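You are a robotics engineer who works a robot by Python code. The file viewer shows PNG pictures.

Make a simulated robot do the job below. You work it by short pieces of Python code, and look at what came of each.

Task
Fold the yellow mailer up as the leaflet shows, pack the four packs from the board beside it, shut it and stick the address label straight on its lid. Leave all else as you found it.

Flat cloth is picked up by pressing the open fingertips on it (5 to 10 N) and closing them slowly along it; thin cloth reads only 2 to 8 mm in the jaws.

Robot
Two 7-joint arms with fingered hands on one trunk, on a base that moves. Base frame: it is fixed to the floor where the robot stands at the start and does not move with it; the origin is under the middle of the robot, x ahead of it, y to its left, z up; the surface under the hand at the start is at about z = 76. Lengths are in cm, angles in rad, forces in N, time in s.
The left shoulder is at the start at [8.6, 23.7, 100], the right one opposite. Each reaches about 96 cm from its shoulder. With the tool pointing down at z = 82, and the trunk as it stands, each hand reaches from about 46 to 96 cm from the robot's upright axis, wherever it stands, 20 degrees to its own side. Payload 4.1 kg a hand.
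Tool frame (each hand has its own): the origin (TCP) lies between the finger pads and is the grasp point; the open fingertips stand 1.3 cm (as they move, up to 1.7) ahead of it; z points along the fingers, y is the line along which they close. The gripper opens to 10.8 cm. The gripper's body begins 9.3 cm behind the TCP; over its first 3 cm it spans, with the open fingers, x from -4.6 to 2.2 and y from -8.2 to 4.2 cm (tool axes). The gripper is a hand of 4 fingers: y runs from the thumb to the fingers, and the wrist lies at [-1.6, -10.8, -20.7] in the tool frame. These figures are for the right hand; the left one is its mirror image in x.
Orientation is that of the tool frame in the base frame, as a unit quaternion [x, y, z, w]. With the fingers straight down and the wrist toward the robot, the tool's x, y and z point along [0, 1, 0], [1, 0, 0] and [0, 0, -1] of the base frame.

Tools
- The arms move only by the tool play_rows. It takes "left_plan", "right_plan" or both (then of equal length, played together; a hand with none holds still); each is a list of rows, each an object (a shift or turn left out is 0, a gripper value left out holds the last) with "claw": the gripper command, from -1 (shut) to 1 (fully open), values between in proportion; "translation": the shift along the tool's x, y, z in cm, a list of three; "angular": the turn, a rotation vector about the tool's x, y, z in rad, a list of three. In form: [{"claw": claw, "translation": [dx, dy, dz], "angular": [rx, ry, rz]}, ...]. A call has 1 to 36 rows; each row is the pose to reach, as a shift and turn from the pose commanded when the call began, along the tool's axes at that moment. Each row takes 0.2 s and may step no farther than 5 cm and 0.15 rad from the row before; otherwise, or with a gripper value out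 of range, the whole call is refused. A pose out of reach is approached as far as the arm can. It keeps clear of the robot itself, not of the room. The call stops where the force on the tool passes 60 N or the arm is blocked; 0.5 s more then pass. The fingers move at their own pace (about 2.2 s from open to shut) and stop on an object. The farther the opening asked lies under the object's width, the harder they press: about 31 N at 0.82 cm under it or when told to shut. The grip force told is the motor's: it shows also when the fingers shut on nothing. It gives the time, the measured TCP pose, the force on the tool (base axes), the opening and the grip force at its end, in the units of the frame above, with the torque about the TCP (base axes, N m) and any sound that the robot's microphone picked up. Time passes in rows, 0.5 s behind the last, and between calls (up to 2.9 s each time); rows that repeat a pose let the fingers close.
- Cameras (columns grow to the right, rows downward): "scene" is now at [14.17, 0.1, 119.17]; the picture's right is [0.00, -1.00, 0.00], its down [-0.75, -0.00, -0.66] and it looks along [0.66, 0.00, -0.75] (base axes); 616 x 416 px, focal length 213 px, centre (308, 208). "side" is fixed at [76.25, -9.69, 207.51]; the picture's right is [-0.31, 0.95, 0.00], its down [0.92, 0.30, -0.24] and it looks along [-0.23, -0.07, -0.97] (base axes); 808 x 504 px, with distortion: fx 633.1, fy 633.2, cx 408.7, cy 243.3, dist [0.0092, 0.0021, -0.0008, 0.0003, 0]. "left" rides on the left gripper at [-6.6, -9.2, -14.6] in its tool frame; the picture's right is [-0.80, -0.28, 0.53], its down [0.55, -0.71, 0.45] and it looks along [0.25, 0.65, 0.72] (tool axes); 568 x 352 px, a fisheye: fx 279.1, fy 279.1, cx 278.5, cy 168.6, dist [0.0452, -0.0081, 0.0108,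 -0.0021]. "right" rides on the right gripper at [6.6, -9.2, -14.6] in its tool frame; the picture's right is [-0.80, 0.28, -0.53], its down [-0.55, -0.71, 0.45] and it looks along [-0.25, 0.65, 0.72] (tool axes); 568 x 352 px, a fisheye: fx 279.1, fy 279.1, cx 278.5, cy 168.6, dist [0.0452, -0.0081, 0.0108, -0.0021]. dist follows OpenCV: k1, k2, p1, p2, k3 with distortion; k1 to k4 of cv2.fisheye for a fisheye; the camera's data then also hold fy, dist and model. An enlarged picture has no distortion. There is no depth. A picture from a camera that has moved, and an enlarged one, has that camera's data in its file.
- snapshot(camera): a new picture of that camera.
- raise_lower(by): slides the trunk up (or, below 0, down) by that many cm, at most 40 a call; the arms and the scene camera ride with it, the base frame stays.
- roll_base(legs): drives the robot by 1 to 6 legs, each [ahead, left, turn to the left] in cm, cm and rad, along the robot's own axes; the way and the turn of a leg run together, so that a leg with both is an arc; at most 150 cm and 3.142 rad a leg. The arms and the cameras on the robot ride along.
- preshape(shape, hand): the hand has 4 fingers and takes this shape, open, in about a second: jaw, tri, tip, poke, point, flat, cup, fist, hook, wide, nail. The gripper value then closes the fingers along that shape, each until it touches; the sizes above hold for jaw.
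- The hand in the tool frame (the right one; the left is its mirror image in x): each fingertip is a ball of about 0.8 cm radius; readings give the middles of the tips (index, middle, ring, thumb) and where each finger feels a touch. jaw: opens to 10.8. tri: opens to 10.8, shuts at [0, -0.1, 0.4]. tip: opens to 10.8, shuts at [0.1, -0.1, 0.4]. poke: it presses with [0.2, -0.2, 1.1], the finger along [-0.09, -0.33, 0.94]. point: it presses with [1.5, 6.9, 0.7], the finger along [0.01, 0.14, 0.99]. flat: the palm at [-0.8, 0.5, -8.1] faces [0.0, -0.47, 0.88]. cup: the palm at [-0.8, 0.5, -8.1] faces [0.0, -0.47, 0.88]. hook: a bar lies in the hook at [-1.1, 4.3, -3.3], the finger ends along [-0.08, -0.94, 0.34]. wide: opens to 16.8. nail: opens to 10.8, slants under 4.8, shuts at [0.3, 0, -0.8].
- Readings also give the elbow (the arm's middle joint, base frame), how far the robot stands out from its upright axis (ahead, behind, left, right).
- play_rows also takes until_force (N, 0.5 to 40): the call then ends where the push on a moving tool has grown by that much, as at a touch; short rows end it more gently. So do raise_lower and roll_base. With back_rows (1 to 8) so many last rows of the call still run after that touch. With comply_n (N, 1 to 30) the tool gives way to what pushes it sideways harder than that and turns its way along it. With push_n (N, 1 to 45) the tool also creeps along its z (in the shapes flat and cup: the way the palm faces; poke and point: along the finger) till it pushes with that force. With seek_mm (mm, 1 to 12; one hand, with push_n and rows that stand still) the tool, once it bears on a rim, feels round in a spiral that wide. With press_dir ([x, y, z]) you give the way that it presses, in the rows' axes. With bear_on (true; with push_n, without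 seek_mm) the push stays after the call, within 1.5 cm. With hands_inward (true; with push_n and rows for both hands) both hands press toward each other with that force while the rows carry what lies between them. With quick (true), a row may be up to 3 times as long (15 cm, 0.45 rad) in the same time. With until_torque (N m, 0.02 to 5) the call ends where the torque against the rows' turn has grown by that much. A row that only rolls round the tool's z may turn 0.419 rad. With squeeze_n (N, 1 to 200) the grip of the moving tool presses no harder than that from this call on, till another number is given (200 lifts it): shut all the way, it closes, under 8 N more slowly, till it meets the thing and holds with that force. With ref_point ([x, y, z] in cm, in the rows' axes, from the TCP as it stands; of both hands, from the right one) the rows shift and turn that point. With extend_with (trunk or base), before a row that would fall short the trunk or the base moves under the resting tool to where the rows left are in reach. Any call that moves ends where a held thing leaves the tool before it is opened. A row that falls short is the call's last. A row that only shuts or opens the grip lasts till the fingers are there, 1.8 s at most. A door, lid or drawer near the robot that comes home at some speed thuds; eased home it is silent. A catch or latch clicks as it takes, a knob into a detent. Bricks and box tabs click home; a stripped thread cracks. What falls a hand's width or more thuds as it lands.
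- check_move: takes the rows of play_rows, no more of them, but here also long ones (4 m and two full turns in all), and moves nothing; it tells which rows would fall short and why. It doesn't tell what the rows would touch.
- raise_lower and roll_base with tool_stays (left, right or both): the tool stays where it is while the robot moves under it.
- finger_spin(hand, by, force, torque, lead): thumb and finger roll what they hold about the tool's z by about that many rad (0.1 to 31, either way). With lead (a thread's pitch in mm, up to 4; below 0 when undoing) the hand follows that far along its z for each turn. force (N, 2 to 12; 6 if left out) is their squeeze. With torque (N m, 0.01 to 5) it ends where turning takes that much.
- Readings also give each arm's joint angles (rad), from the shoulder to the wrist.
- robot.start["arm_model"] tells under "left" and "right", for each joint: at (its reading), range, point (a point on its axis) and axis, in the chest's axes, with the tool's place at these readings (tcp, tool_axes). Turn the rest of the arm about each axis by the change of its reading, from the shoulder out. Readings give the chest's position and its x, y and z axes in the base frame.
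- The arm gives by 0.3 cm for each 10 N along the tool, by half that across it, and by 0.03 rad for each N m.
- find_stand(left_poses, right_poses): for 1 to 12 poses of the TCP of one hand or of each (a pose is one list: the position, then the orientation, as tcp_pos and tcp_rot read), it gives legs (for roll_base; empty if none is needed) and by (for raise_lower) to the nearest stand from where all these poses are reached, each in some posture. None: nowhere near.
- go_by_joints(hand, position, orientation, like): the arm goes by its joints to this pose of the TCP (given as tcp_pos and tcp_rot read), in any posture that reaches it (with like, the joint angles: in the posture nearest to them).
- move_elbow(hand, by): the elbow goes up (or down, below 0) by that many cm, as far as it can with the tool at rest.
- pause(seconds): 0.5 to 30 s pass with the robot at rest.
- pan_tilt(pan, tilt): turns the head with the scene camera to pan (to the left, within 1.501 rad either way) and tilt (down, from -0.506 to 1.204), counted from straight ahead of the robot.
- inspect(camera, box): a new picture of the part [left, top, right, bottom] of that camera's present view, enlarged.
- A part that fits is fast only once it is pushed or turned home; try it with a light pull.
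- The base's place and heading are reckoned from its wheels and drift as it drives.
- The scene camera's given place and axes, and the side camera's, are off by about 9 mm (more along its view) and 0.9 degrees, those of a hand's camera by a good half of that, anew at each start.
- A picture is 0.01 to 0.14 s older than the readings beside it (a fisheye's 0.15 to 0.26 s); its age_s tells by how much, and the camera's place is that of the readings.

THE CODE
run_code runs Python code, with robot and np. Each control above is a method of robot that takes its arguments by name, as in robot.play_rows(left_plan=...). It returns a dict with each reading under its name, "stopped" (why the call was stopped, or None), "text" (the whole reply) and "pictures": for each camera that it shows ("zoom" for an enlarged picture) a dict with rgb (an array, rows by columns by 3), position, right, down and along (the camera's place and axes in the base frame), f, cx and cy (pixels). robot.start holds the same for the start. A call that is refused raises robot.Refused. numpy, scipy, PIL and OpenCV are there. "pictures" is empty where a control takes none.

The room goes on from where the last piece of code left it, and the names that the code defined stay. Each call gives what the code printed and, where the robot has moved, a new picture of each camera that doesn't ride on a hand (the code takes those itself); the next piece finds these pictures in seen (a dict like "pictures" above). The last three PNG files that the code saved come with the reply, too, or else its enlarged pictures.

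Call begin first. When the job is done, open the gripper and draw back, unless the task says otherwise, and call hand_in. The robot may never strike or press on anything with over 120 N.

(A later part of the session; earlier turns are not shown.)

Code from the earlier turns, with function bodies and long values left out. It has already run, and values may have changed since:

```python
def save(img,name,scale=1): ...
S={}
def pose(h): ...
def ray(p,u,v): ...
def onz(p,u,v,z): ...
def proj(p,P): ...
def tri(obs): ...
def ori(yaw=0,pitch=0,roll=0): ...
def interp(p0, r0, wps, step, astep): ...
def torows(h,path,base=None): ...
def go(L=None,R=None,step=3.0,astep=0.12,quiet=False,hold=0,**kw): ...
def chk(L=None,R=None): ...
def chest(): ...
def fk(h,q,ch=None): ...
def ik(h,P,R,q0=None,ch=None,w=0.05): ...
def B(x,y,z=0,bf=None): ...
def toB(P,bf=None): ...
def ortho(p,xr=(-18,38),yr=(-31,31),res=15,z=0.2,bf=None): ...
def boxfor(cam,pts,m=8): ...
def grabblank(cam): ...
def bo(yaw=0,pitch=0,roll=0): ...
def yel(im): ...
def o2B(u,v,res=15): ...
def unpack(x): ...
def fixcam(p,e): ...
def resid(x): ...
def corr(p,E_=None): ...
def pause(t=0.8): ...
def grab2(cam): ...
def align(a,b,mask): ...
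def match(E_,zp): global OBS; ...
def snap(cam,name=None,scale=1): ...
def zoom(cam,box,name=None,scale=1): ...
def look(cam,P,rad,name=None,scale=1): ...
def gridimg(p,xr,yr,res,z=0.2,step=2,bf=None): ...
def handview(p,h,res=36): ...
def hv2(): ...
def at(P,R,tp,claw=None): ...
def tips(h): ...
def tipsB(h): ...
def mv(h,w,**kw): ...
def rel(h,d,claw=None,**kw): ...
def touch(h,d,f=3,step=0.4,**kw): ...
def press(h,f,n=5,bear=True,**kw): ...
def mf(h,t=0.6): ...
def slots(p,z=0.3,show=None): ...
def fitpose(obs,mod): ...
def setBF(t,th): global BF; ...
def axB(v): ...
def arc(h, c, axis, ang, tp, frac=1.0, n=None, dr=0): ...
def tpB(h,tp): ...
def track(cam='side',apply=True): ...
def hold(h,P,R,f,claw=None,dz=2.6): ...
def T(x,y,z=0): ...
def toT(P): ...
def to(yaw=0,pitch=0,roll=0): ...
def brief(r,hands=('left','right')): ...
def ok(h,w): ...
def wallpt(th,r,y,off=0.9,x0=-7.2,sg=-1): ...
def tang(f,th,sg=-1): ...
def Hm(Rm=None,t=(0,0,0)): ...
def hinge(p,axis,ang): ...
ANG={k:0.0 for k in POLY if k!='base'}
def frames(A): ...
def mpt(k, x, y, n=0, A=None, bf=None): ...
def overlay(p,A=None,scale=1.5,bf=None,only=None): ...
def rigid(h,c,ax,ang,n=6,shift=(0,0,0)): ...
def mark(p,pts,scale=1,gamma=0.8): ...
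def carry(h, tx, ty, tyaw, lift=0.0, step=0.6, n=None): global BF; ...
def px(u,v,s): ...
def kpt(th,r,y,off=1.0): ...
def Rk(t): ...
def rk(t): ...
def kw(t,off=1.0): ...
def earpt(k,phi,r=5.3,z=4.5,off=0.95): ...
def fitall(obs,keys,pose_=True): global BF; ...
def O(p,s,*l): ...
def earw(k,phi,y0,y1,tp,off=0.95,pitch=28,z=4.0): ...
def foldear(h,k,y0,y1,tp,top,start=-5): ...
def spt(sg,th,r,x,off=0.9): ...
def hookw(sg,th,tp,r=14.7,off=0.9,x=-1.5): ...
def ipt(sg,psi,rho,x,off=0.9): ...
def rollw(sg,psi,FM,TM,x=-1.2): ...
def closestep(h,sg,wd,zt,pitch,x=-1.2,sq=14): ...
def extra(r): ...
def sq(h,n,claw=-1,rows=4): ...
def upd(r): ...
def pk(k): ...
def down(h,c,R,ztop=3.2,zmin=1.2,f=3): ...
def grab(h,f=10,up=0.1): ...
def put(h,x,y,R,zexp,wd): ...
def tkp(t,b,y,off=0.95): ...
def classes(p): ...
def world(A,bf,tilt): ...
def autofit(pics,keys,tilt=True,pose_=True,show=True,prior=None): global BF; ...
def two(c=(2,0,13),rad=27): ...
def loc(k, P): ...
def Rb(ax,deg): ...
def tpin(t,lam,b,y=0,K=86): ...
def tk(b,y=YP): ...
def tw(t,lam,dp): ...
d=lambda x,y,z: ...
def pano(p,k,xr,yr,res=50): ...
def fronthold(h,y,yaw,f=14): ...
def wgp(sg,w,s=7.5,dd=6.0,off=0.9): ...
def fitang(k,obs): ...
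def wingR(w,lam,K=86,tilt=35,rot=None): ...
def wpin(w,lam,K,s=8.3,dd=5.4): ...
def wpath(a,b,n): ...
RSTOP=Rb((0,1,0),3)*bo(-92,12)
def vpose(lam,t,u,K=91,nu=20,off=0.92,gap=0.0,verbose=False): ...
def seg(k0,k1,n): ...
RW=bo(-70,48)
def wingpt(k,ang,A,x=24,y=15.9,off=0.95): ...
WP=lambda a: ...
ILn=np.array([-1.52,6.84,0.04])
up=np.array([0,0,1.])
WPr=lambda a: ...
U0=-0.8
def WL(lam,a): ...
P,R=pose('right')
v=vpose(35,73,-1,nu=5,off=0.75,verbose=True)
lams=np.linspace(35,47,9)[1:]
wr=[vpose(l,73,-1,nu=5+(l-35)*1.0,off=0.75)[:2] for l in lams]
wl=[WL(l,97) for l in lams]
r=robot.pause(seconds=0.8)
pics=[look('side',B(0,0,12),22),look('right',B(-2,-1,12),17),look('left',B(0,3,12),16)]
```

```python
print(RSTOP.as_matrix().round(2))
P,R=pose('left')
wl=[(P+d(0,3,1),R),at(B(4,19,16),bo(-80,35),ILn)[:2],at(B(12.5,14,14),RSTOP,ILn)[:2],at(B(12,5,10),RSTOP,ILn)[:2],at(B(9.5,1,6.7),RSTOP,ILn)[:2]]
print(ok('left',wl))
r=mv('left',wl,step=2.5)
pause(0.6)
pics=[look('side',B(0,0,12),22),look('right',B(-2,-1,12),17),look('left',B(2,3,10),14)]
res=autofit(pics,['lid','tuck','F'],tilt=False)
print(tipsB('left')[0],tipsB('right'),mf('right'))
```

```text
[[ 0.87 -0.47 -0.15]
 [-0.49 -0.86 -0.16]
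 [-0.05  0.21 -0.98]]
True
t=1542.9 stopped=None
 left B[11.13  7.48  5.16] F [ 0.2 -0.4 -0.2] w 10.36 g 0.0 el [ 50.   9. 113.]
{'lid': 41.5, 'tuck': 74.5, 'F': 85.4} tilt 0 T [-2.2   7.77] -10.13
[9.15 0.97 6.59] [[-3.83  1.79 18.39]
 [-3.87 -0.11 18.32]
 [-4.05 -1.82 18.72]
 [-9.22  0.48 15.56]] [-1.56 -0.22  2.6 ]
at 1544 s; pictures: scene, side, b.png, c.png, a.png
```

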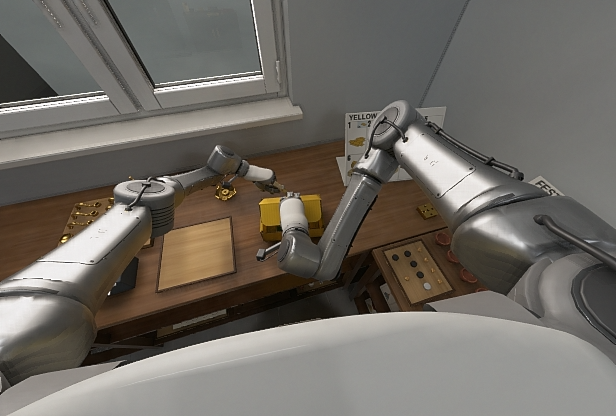

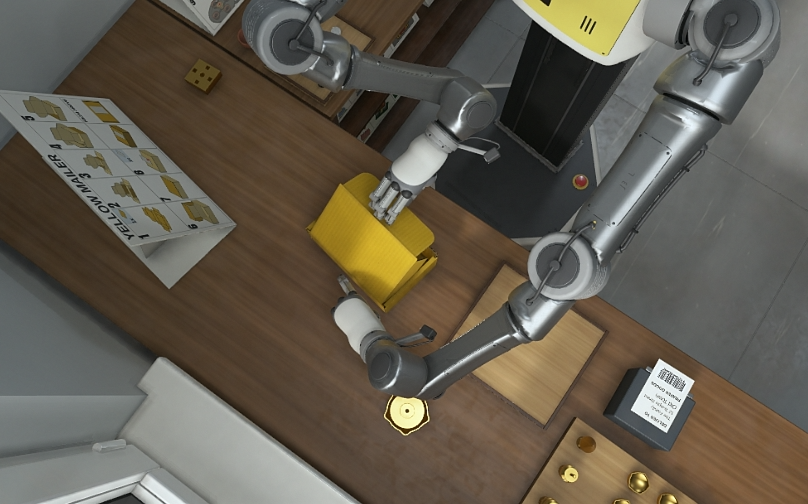

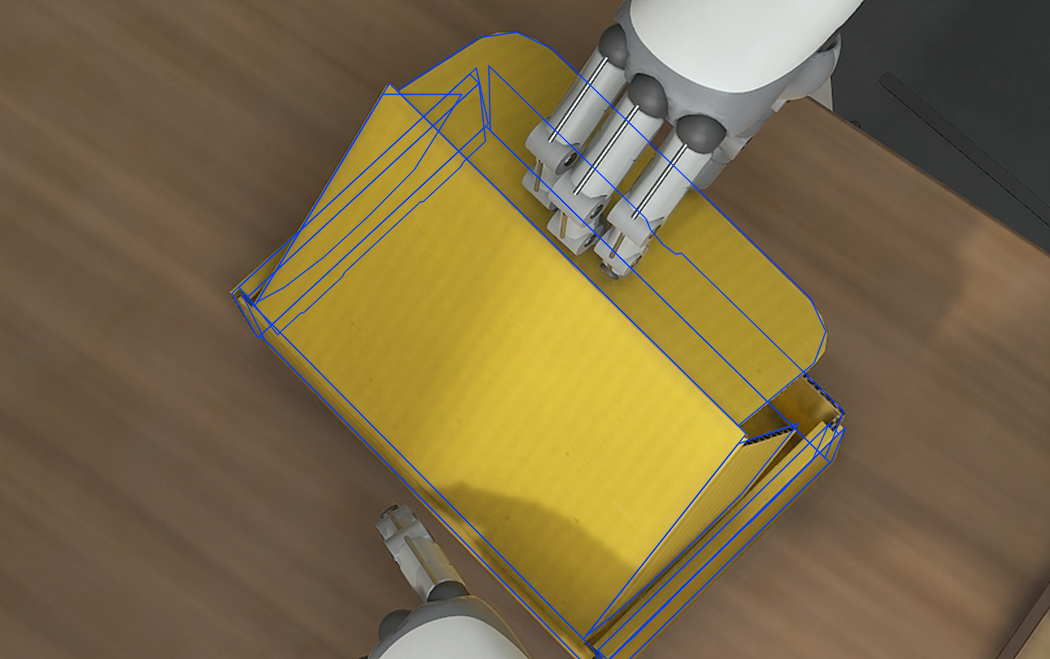

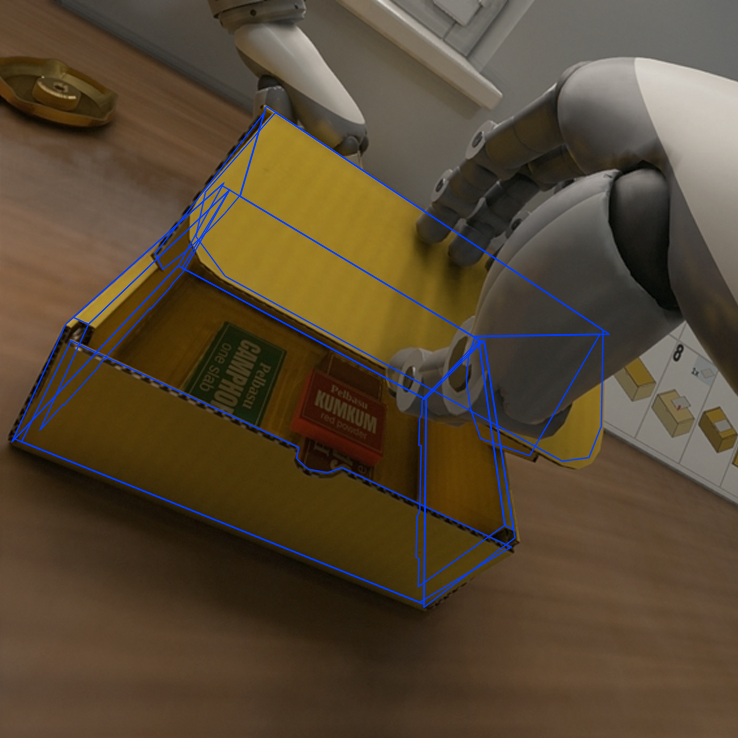

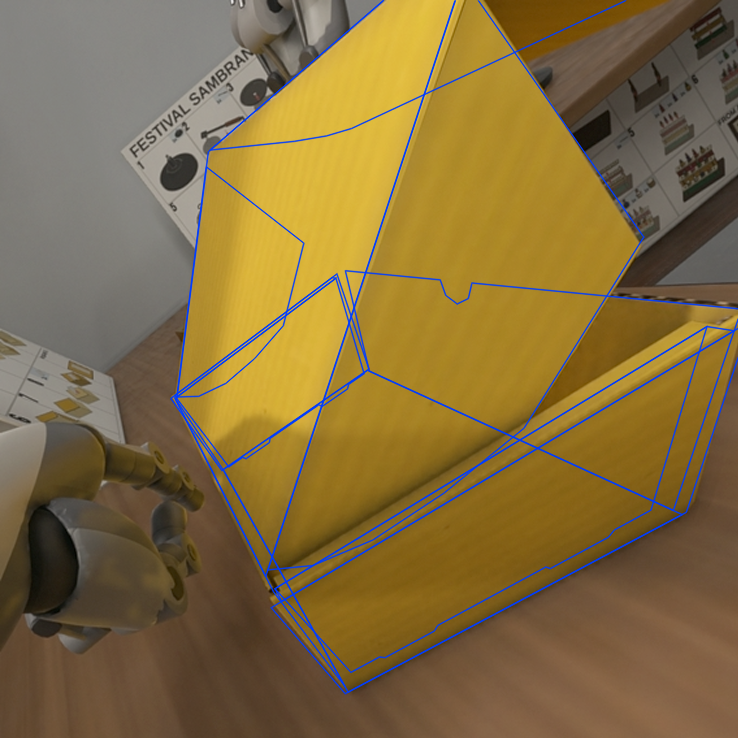

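```python
def lidpt(lam,s,y,off=0.92):
    A=dict(ANG);A['lid']=lam-(A['K']-90)
    p1=mpt('lid',15.05+s,y,off,A);p2=mpt('lid',15.05+s,y,-off,A)
    return p1 if p1[2]>p2[2] else p2
print([toB(lidpt(l,7.5,6)).round(2) for l in (42,46,50)])
LP=lambda l,off=0.92,s=7.5: at(lidpt(l,s,6,off),RSTOP,ILn)[:2]
wl=[at(B(11,4,12),RSTOP,ILn)[:2],at(B(7,6,16),RSTOP,ILn)[:2],LP(42,2.0)]
print(ok('left',wl+[LP(50)]))
r=mv('left',wl,step=2.0)
r=mv('left',[LP(42),LP(45),LP(48),LP(50)],step=0.4,until_force=6,hold=2)
r=robot.pause(seconds=0.8); upd(r); print(r['right_mean force'],r['left_mean force'],r.get('right_touch'))
ANG['lid']=48
pics=[look('side',B(0,0,12),22),look('right',B(-2,-1,12),17),look('left',B(-2,3,10),14)]
res=autofit(pics,['lid','tuck','F'],tilt=False)
```

```text
[array([ 2.72,  6.  , 14.24]), array([ 2.3 ,  6.  , 13.92]), array([ 1.9 ,  6.  , 13.57])]
True
t=1547.1 stopped=None
 left B[ 5.15 12.6  13.47] F [-0.3  0.   0.1] w 10.36 g 0.0 el [ 54.  22. 120.]
t=1549.0 stopped=None
 left B[ 3.81 12.86 12.15] F [0.4 0.4 2.6] w 0.02 g 0.0 el [ 54.  23. 119.] touch [[-1.98, 7.2, 0.56], None, None, None]
[-0.05, 0.39, 0.03] [0.96, -0.43, 2.01] None
{'lid': 46.1, 'tuck': 70.2, 'F': 85.0} tilt 0 T [-2.18  7.76] -10.54
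at 1550 s; pictures: scene, side, b.png, c.png, a.png
```

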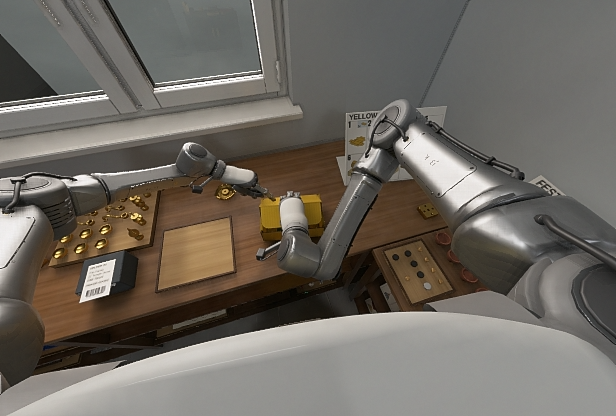

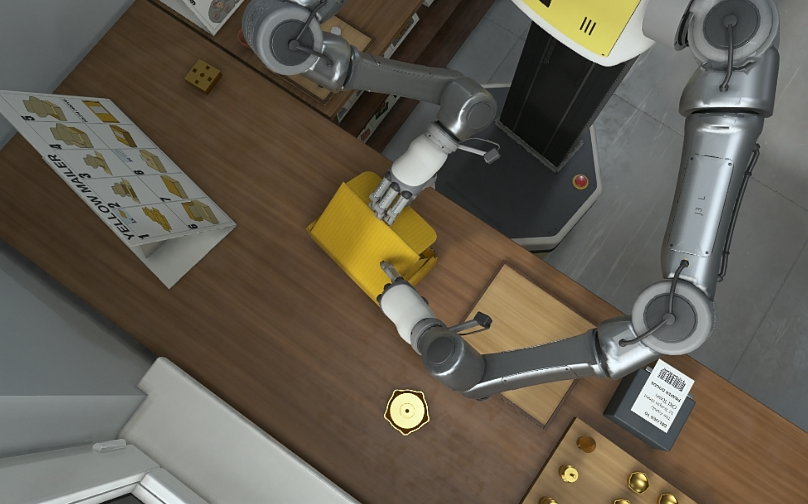

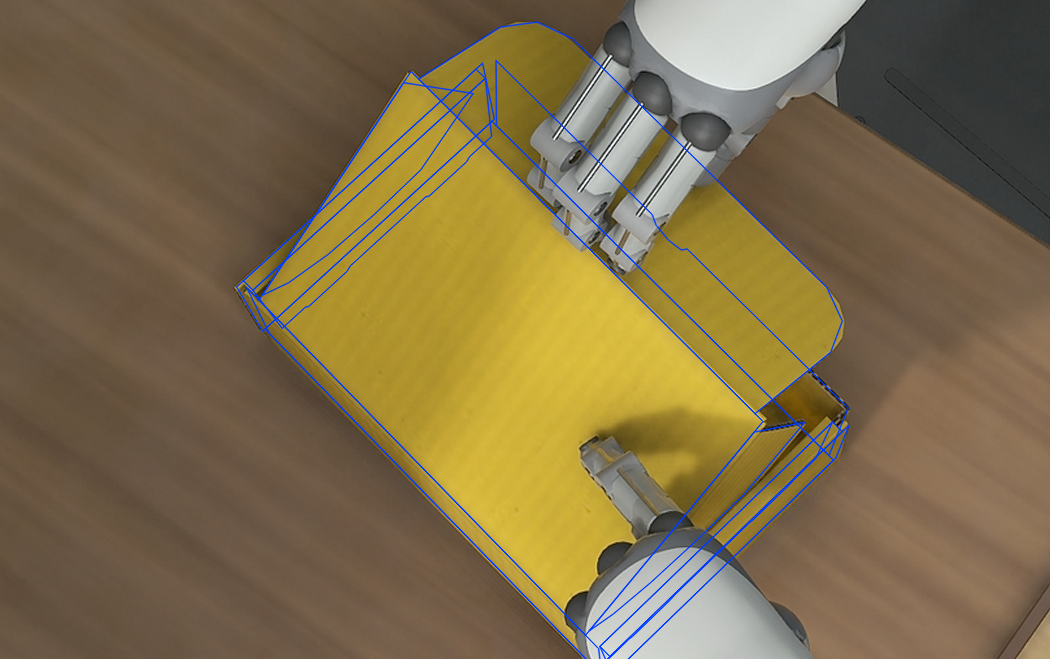

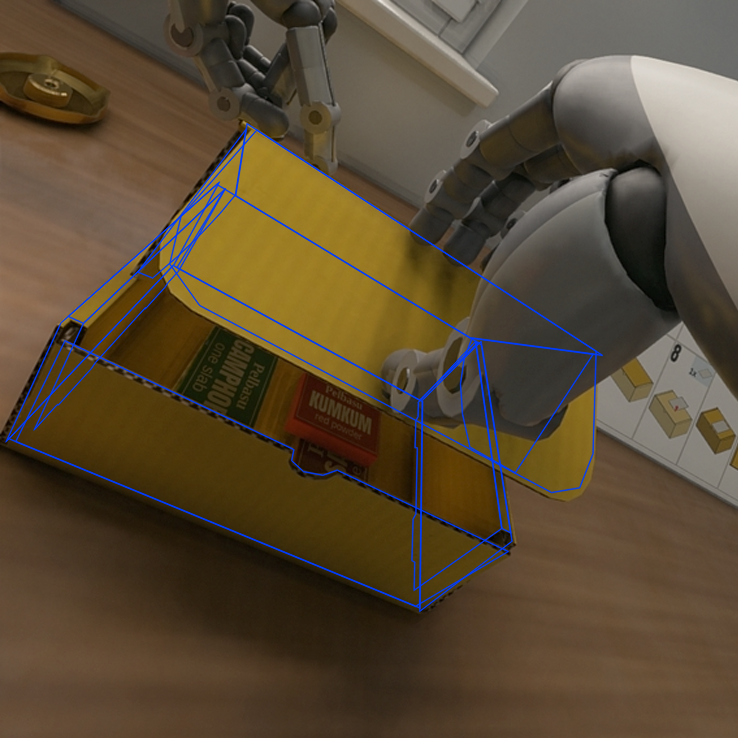

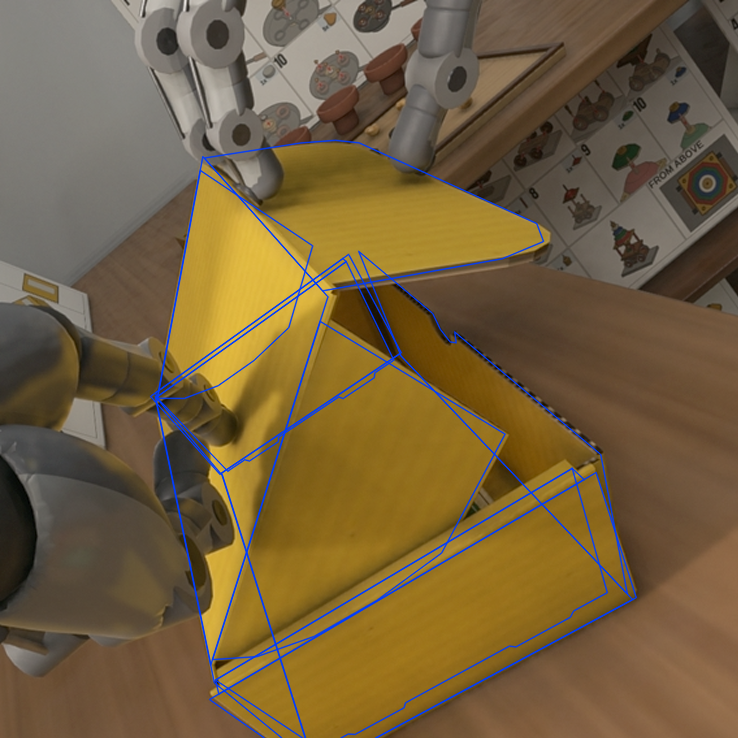

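```python
OFF=0.75
V=lambda l,t,u=2.6: vpose(l,t,u,off=OFF)[:2]
for k in [(48,71),(50,74),(52,85),(54,104),(60,104),(66,102)]: vpose(*k,2.6,off=OFF,verbose=True)
P,R=pose('right')
v0=V(47,70)
w=[(P+up*1.5,R),(v0[0]+up*2.5,v0[1]),(v0[0]+up*0.8,v0[1])]
rest=[V(50,74),V(52,85),V(54,104),V(60,104),V(66,102)]
print(ok('right',w),ok('right',w+rest))
r=mv('right',w,step=1.0,until_force=4)
r=mv('right',[V(47,70),V(50,74)],step=0.4,until_force=6,hold=2)
r=robot.pause(seconds=0.8); upd(r); print(r['right_mean force'],r['left_mean force'],r.get('right_touch'),r['right_joint angles'])
ANG['lid']=49
pics=[look('side',B(0,0,12),22),look('right',B(-2,-1,12),17),look('left',B(-2,3,10),14)]
res=autofit(pics,['lid','tuck','F'],tilt=False)
```

```text
48 71 2.6 pitch 1.2 b 3.70 Cf [-0.91 16.23] Ct [-6.94 16.28] tip [-9.68 13.9 ]
50 74 2.6 pitch 5.2 b 3.75 Cf [-1.19 15.95] Ct [-7.19 15.57] tip [-9.67 12.99]
52 85 2.6 pitch 15.8 b 4.10 Cf [-1.46 15.66] Ct [-7.31 14.18] tip [-8.91 11.37]
54 104 2.6 pitch 34.7 b 4.85 Cf [-1.72 15.36] Ct [-6.78 12.06] tip [-6.98  9.56]
60 104 2.6 pitch 40.7 b 4.85 Cf [-2.43 14.4 ] Ct [-7.12 10.59] tip [-7.06  8.08]
66 102 2.6 pitch 44.7 b 4.75 Cf [-3.05 13.37] Ct [-7.45  9.25] tip [-7.23  6.65]
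True True
t=1553.5 stopped=None
 right B[-3.67  1.08 17.7 ] F [-0.7 -0.1  0.1] w 4.45 g 0.0 el [ 29. -49. 129.]
t=1555.4 stopped=None
 right B[-4.32  0.86 16.2 ] F [-0.4  0.1  1.7] w 4.50 g 0.0 el [ 30. -48. 127.] touch [None, None, None, [-0.3, -2.76, 1.1]]
[-0.29, 0.03, 1.28] [0.01, 0.1, 0.24] [None, None, None, [-0.29, -2.71, 1.04]] [1.4, 0.562, -1.979, 2.194, 0.405, -1.513, 2.335]
{'lid': 48.6, 'tuck': 72.2, 'F': 85.3} tilt 0 T [-2.34  7.76] -10.02
at 1556 s; pictures: scene, side, b.png, c.png, a.png
```

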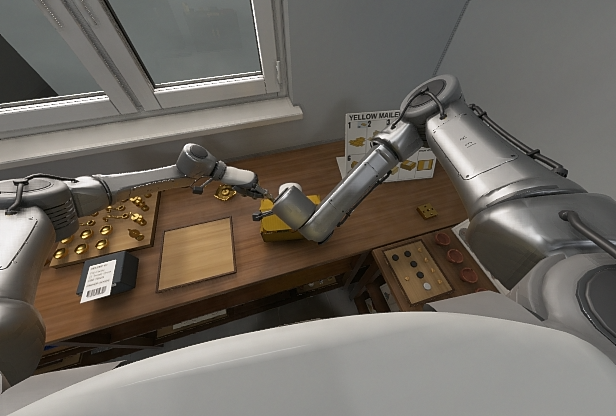

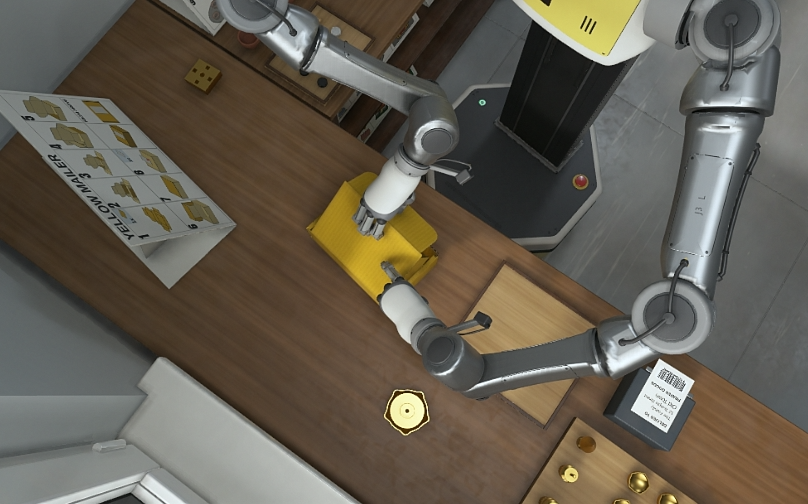

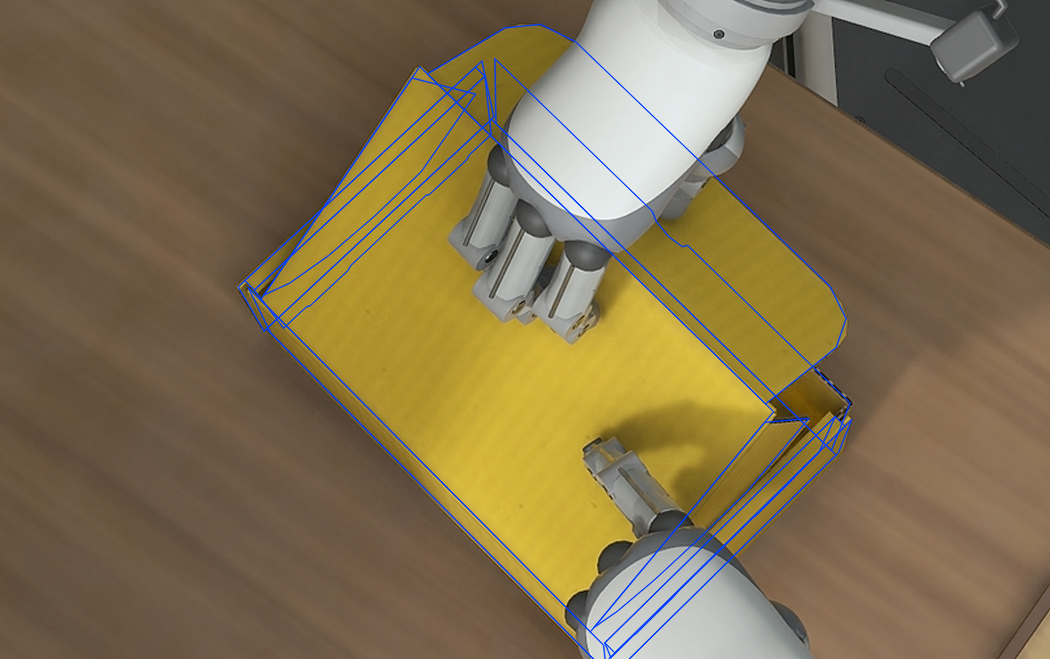

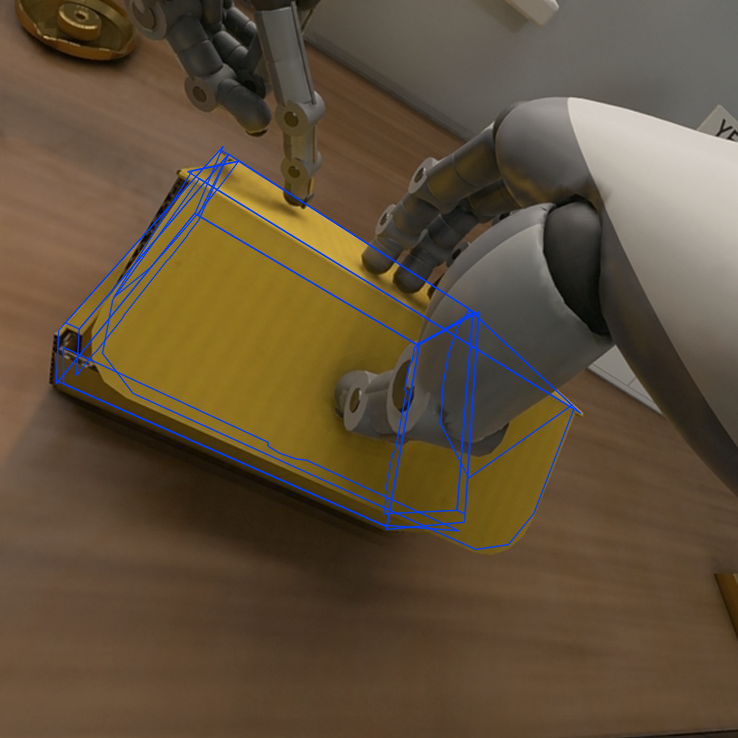

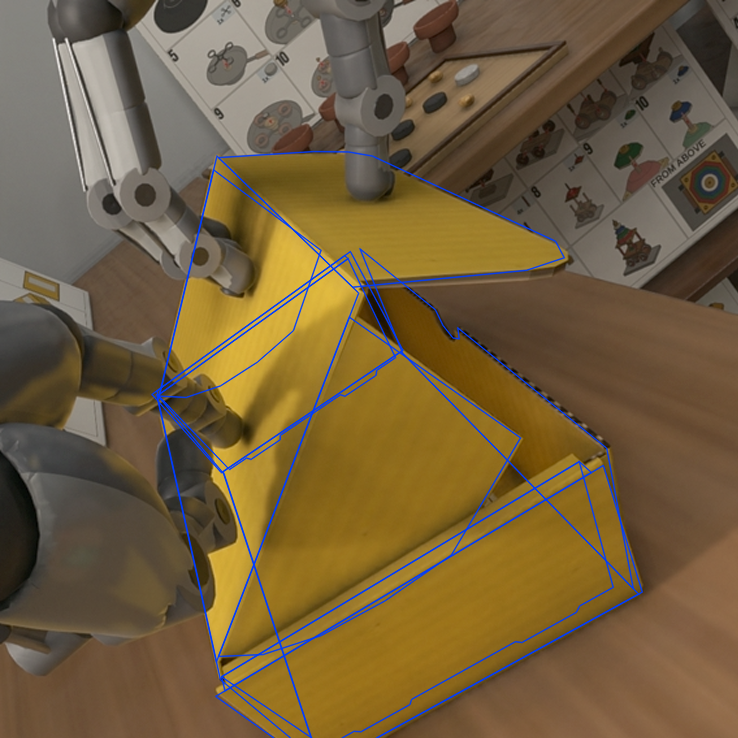

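```python
wl=[LP(48,2.5),at(B(8,5,16),RSTOP,ILn)[:2],at(B(11,3,11),RSTOP,ILn)[:2],at(B(9.5,1,6.7),RSTOP,ILn)[:2]]
r=mv('left',wl,step=2.0)
r=mv('left',[at(B(8.05,1,6.7),RSTOP,ILn)[:2]],step=0.4,until_force=3)
def vseg(k0,k1,n): return [V(*(np.array(k0,float)+(np.array(k1)-np.array(k0))*i/n)) for i in range(1,n+1)]
r=mv('right',vseg((50,74),(52,94),10),step=0.5,until_force=10,hold=2)
r=robot.pause(seconds=0.8); upd(r); print(r['right_mean force'],r['left_mean force'],r.get('right_touch'),r['right_joint angles'],r['right_fingertips'])
ANG['lid']=51;ANG['tuck']=92
pics=[look('side',B(0,0,12),22),look('right',B(-4,-1,10),15),look('left',B(-2,3,10),14)]
res=autofit(pics,['lid','tuck','F'],tilt=False)
```

```text
t=1559.6 stopped=None
 left B[11.49  7.55  5.21] F [0.2 0.1 0.6] w 10.36 g 0.0 el [ 50.   9. 113.]
t=1561.8 stopped=None
 left B[9.71 7.68 5.27] F [ 0.1 -0.4  0.4] w 0.00 g 0.0 el [ 51.  12. 113.]
t=1564.5 stopped=None
 right B[-4.43  1.06 14.97] F [-1.6  1.1  0.8] w 4.37 g 0.1 el [ 31. -45. 122.] touch [None, None, None, [-0.22, -2.63, 0.85]]
[-1.71, 1.01, 1.77] [0.66, -0.57, -0.44] [None, None, None, [-0.21, -2.54, 0.95]] [1.333, 0.431, -2.136, 2.142, 0.115, -1.799, 2.463] [[0.82, 2.95, 0.45], [-0.98, 2.98, 0.46], [-2.69, 3.01, 0.01], [-0.16, -2.96, 0.27]]
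{'lid': 53.4, 'tuck': 87.3, 'F': 86.3} tilt 0 T [-2.3   7.72] -10.08
at 1565 s; pictures: scene, side, b.png, c.png, a.png
```

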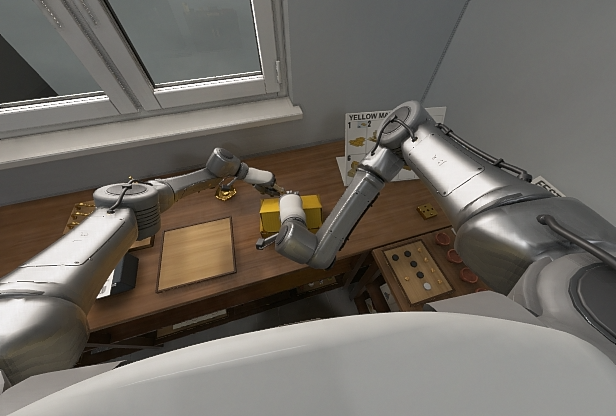

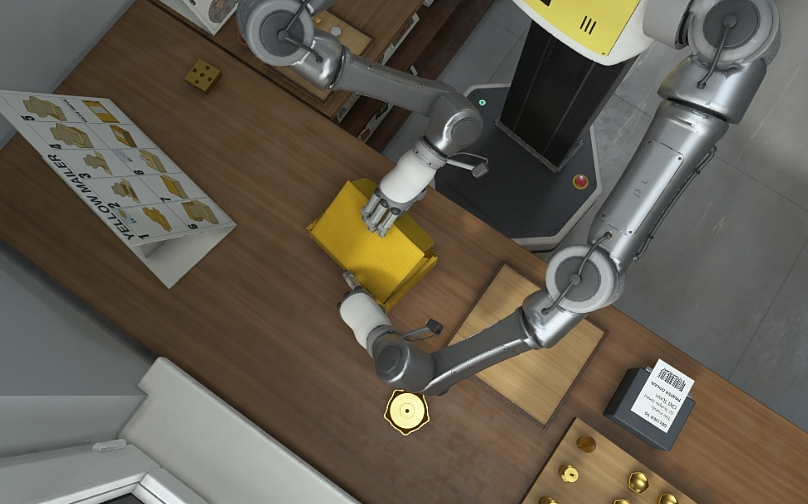

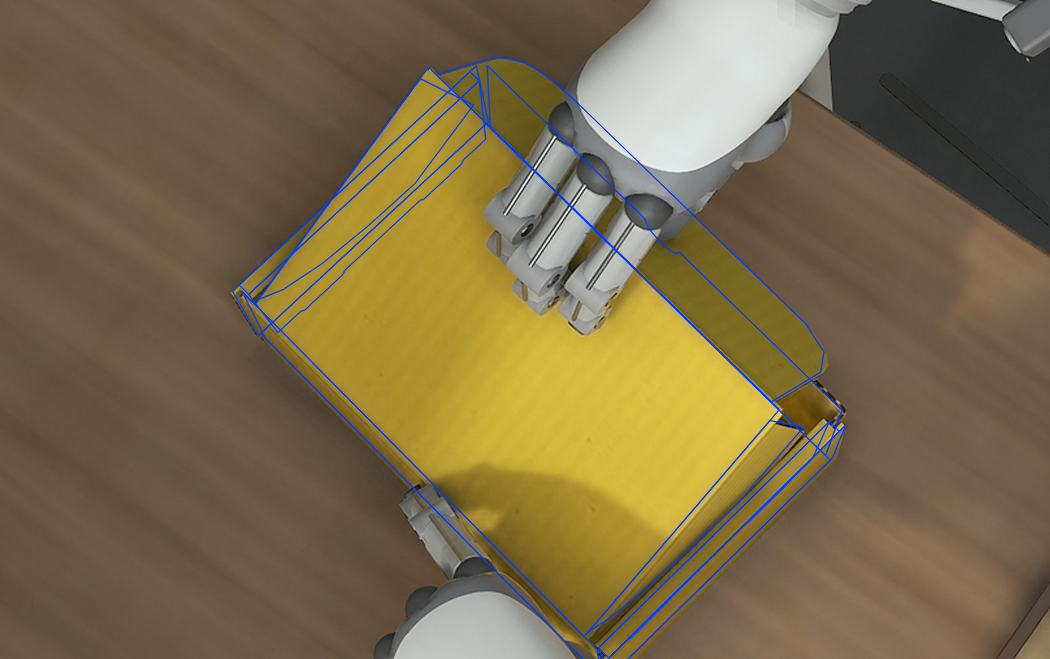

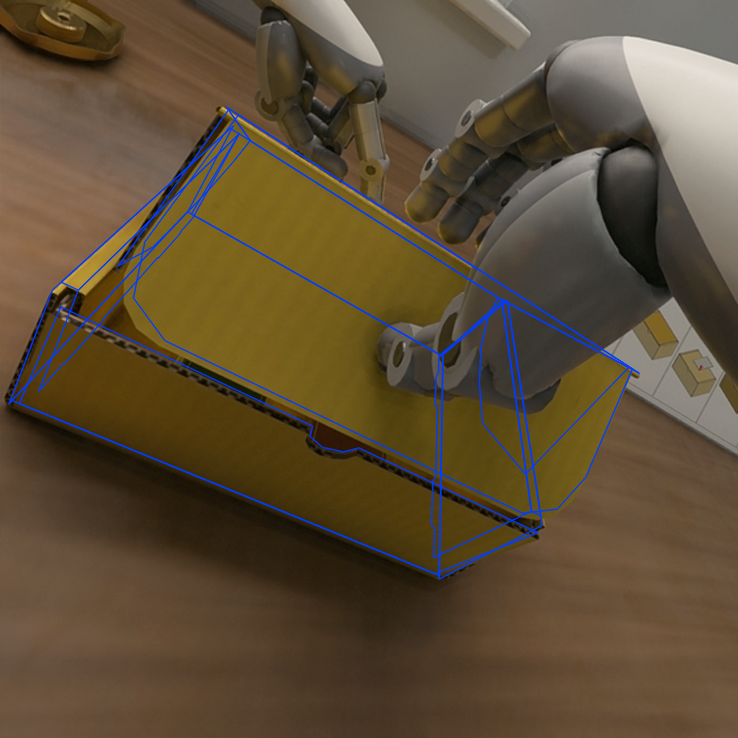

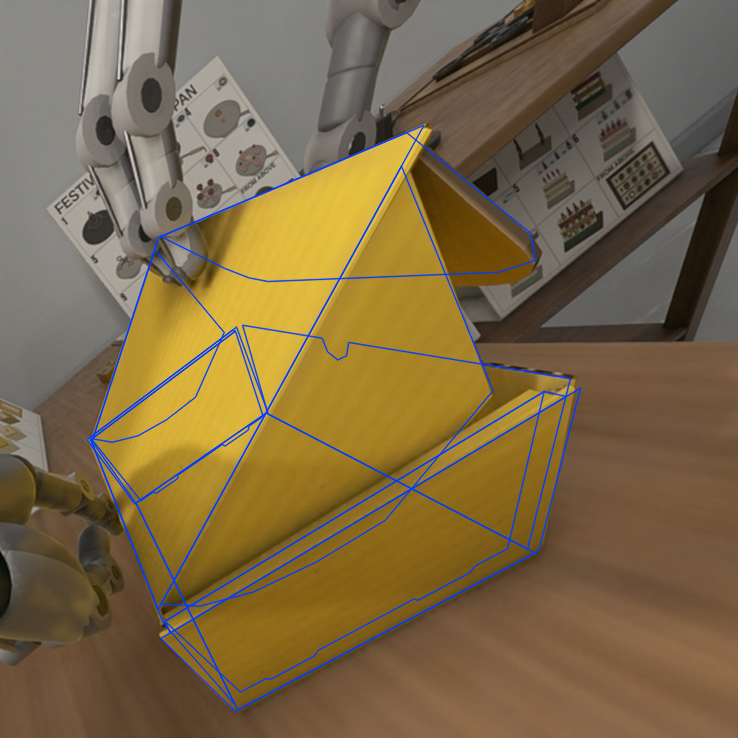

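```python
r=mv('right',vseg((52,94),(53.5,106),7),step=0.5,until_force=10,hold=2)
r=robot.pause(seconds=0.8); upd(r); print(r['right_mean force'],r['left_mean force'],r.get('right_touch'),r['right_joint angles'],r['right_fingertips'])
ANG['lid']=53;ANG['tuck']=102
pics=[look('side',B(0,0,12),22),look('right',B(-6,0,9),13),look('left',B(-4,3,10),11)]
res=autofit(pics,['lid','tuck','F'],tilt=False)
print('tip',toB(mpt('tuck',36.3,0)),'wall',toB(mpt('F',-15.05,5)))
```

```text
t=1567.5 stopped=None
 right B[-4.31  1.12 14.1 ] F [-2.3  1.6  1.9] w 4.46 g 0.1 el [ 29. -43. 116.] touch [None, None, None, [-0.19, -2.69, 0.91]]
[-2.8, 1.94, 2.09] [2.56, -1.52, 0.08] [None, None, None, [-0.17, -2.71, 0.92]] [1.173, 0.377, -2.154, 2.007, -0.159, -1.981, 2.398] [[0.82, 2.95, 0.45], [-0.98, 2.98, 0.46], [-2.69, 3.01, 0.01], [-0.32, -2.91, 0.31]]
{'lid': 54.5, 'tuck': 101.3, 'F': 86.7} tilt 0 T [-2.24  7.72] -10.31
tip [-7.34 -0.    9.29] wall [-7.65  5.    8.04]
at 1568 s; pictures: scene, side, b.png, c.png, a.png
```

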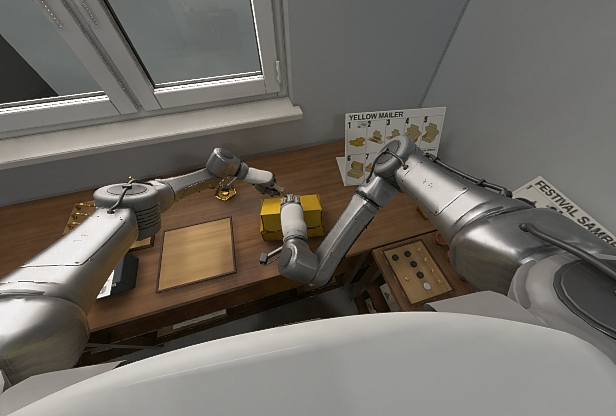

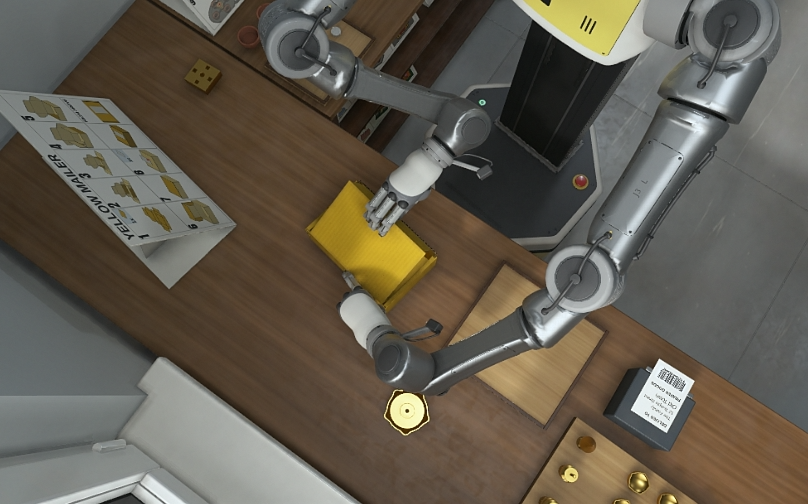

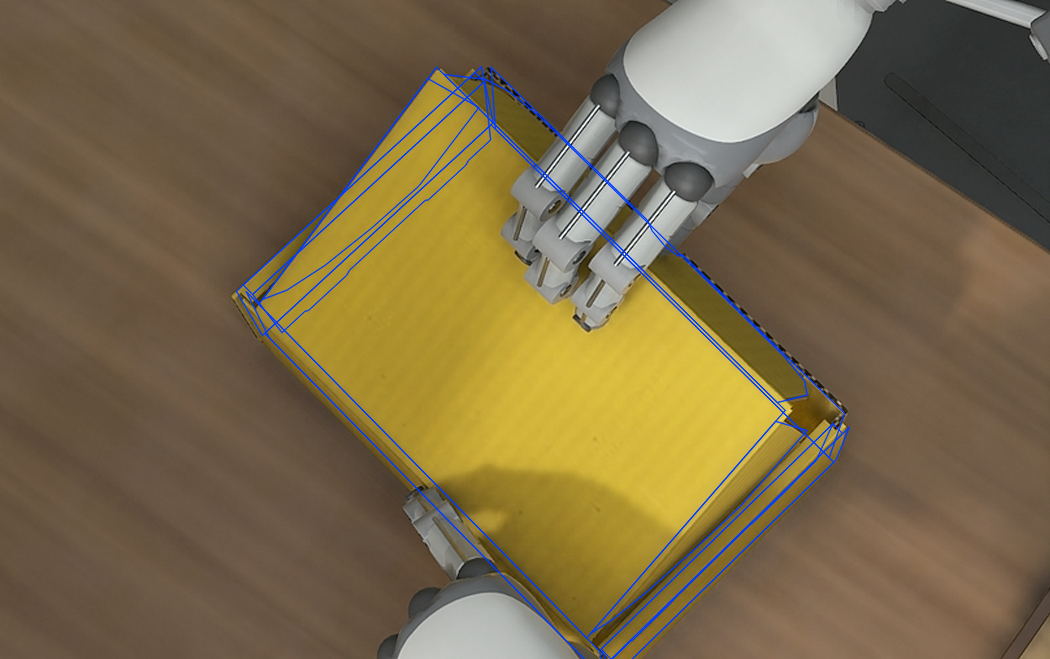

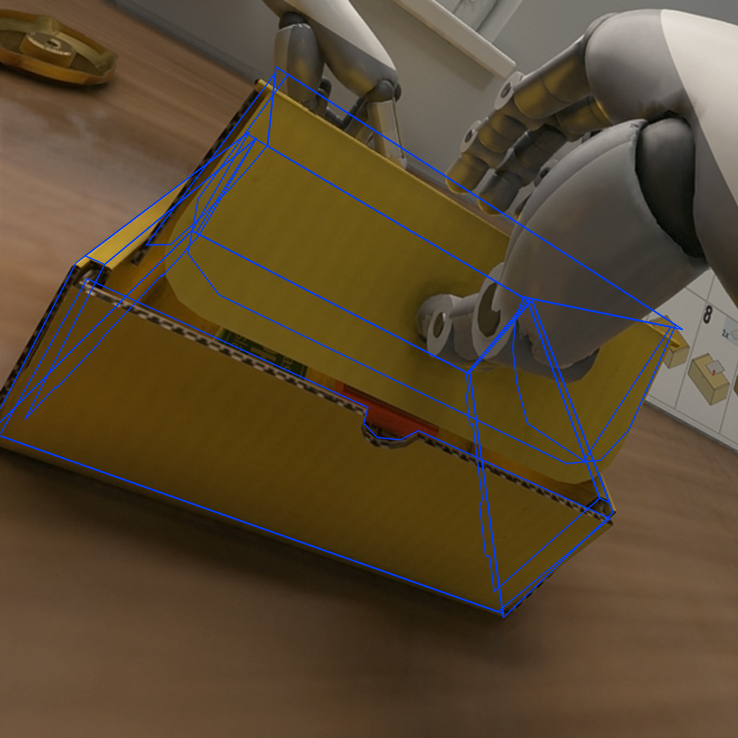

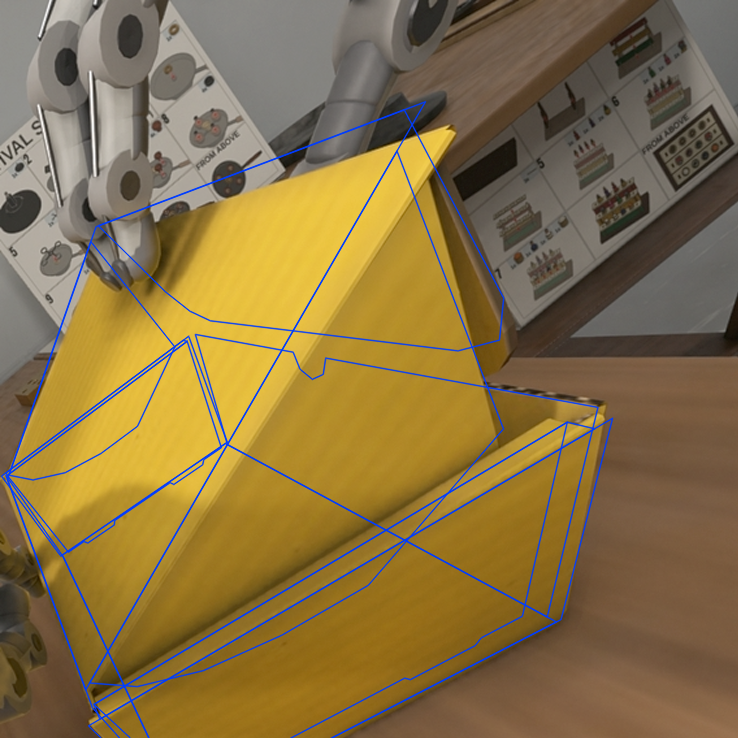

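```python
ANG['lid']=58;ANG['tuck']=99
res=autofit(pics,['lid','tuck','F'],tilt=False)
print('tip',toB(mpt('tuck',36.3,0)),'wall',toB(mpt('F',-15.05,5)),tipsB('right'))
look('side',B(-7,6,9),5,'a.png')
```

```text
{'lid': 54.5, 'tuck': 101.1, 'F': 86.7} tilt 0 T [-2.2   7.74] -10.27
tip [-7.36  0.    9.3 ] wall [-7.65  5.    8.04] [[-1.77  1.91 15.48]
 [-1.74  0.11 15.5 ]
 [-1.98 -1.6  15.88]
 [-6.56  0.76 12.11]]
at 1568 s; pictures: b.png, c.png, a.png
```

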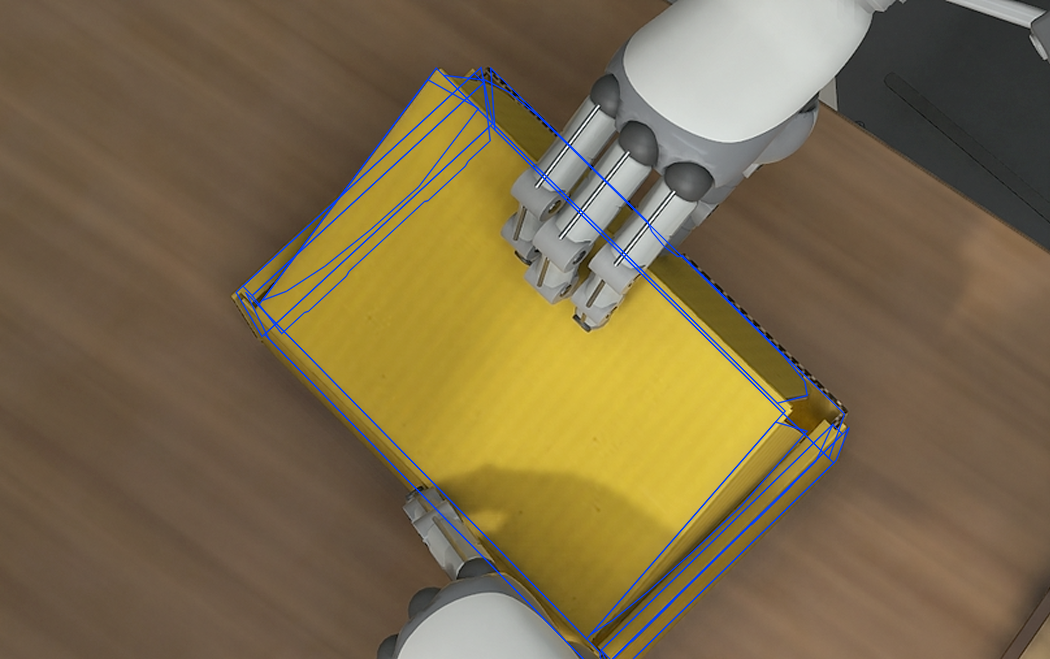

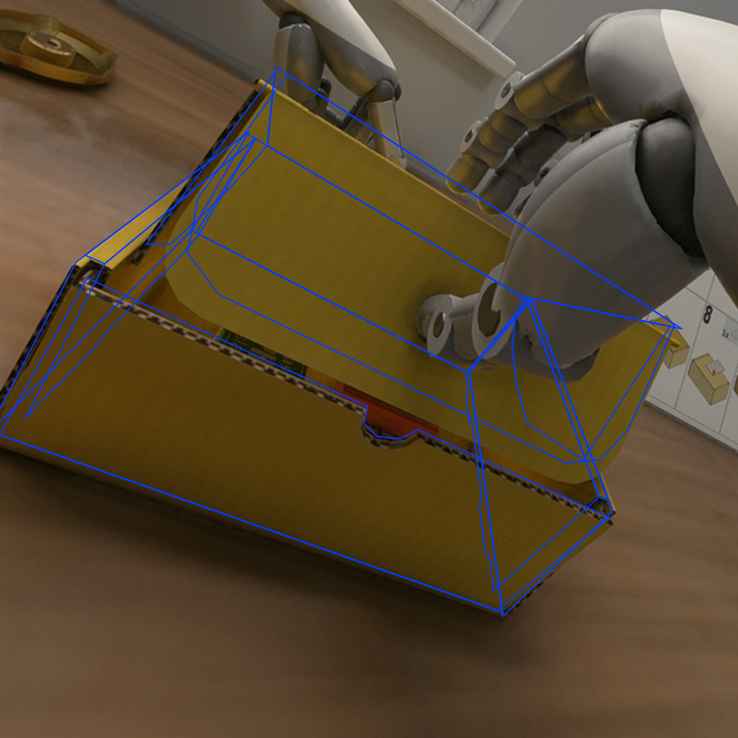

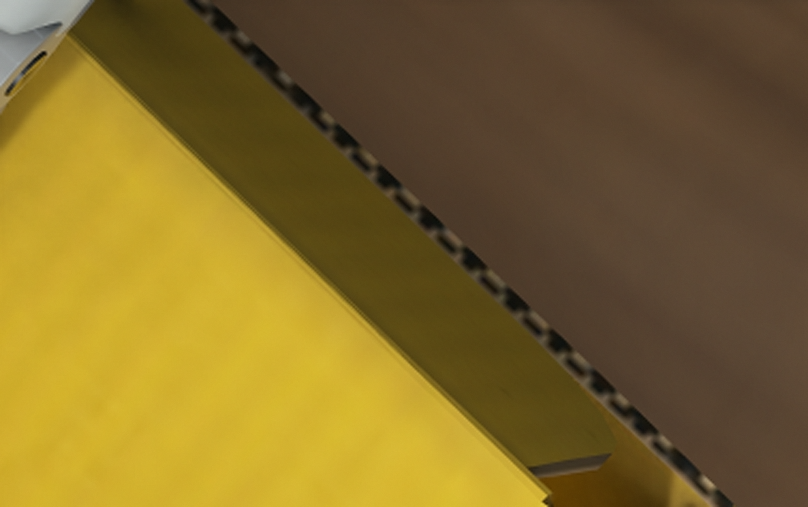

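```python
ANG['lid']=57.8;ANG['tuck']=100;ANG['F']=86
p1=look('right',B(-7,6,9),7);p2=look('left',B(-6,9,11),6);p3=look('side',B(-7,6,9),6)
save(overlay(p1,scale=1.3,only=['lid','tuck','F']),'a.png');save(overlay(p2,scale=1.3,only=['lid','tuck','F']),'b.png');save(overlay(p3,scale=1.3,only=['lid','tuck','F']),'c.png')
print('tip',toB(mpt('tuck',36.3,0)),'wall',toB(mpt('F',-15.05,5)))
```

```text
tip [-7.54 -0.    8.52] wall [-7.75  5.    8.03]
at 1568 s; pictures: a.png, b.png, c.png
```

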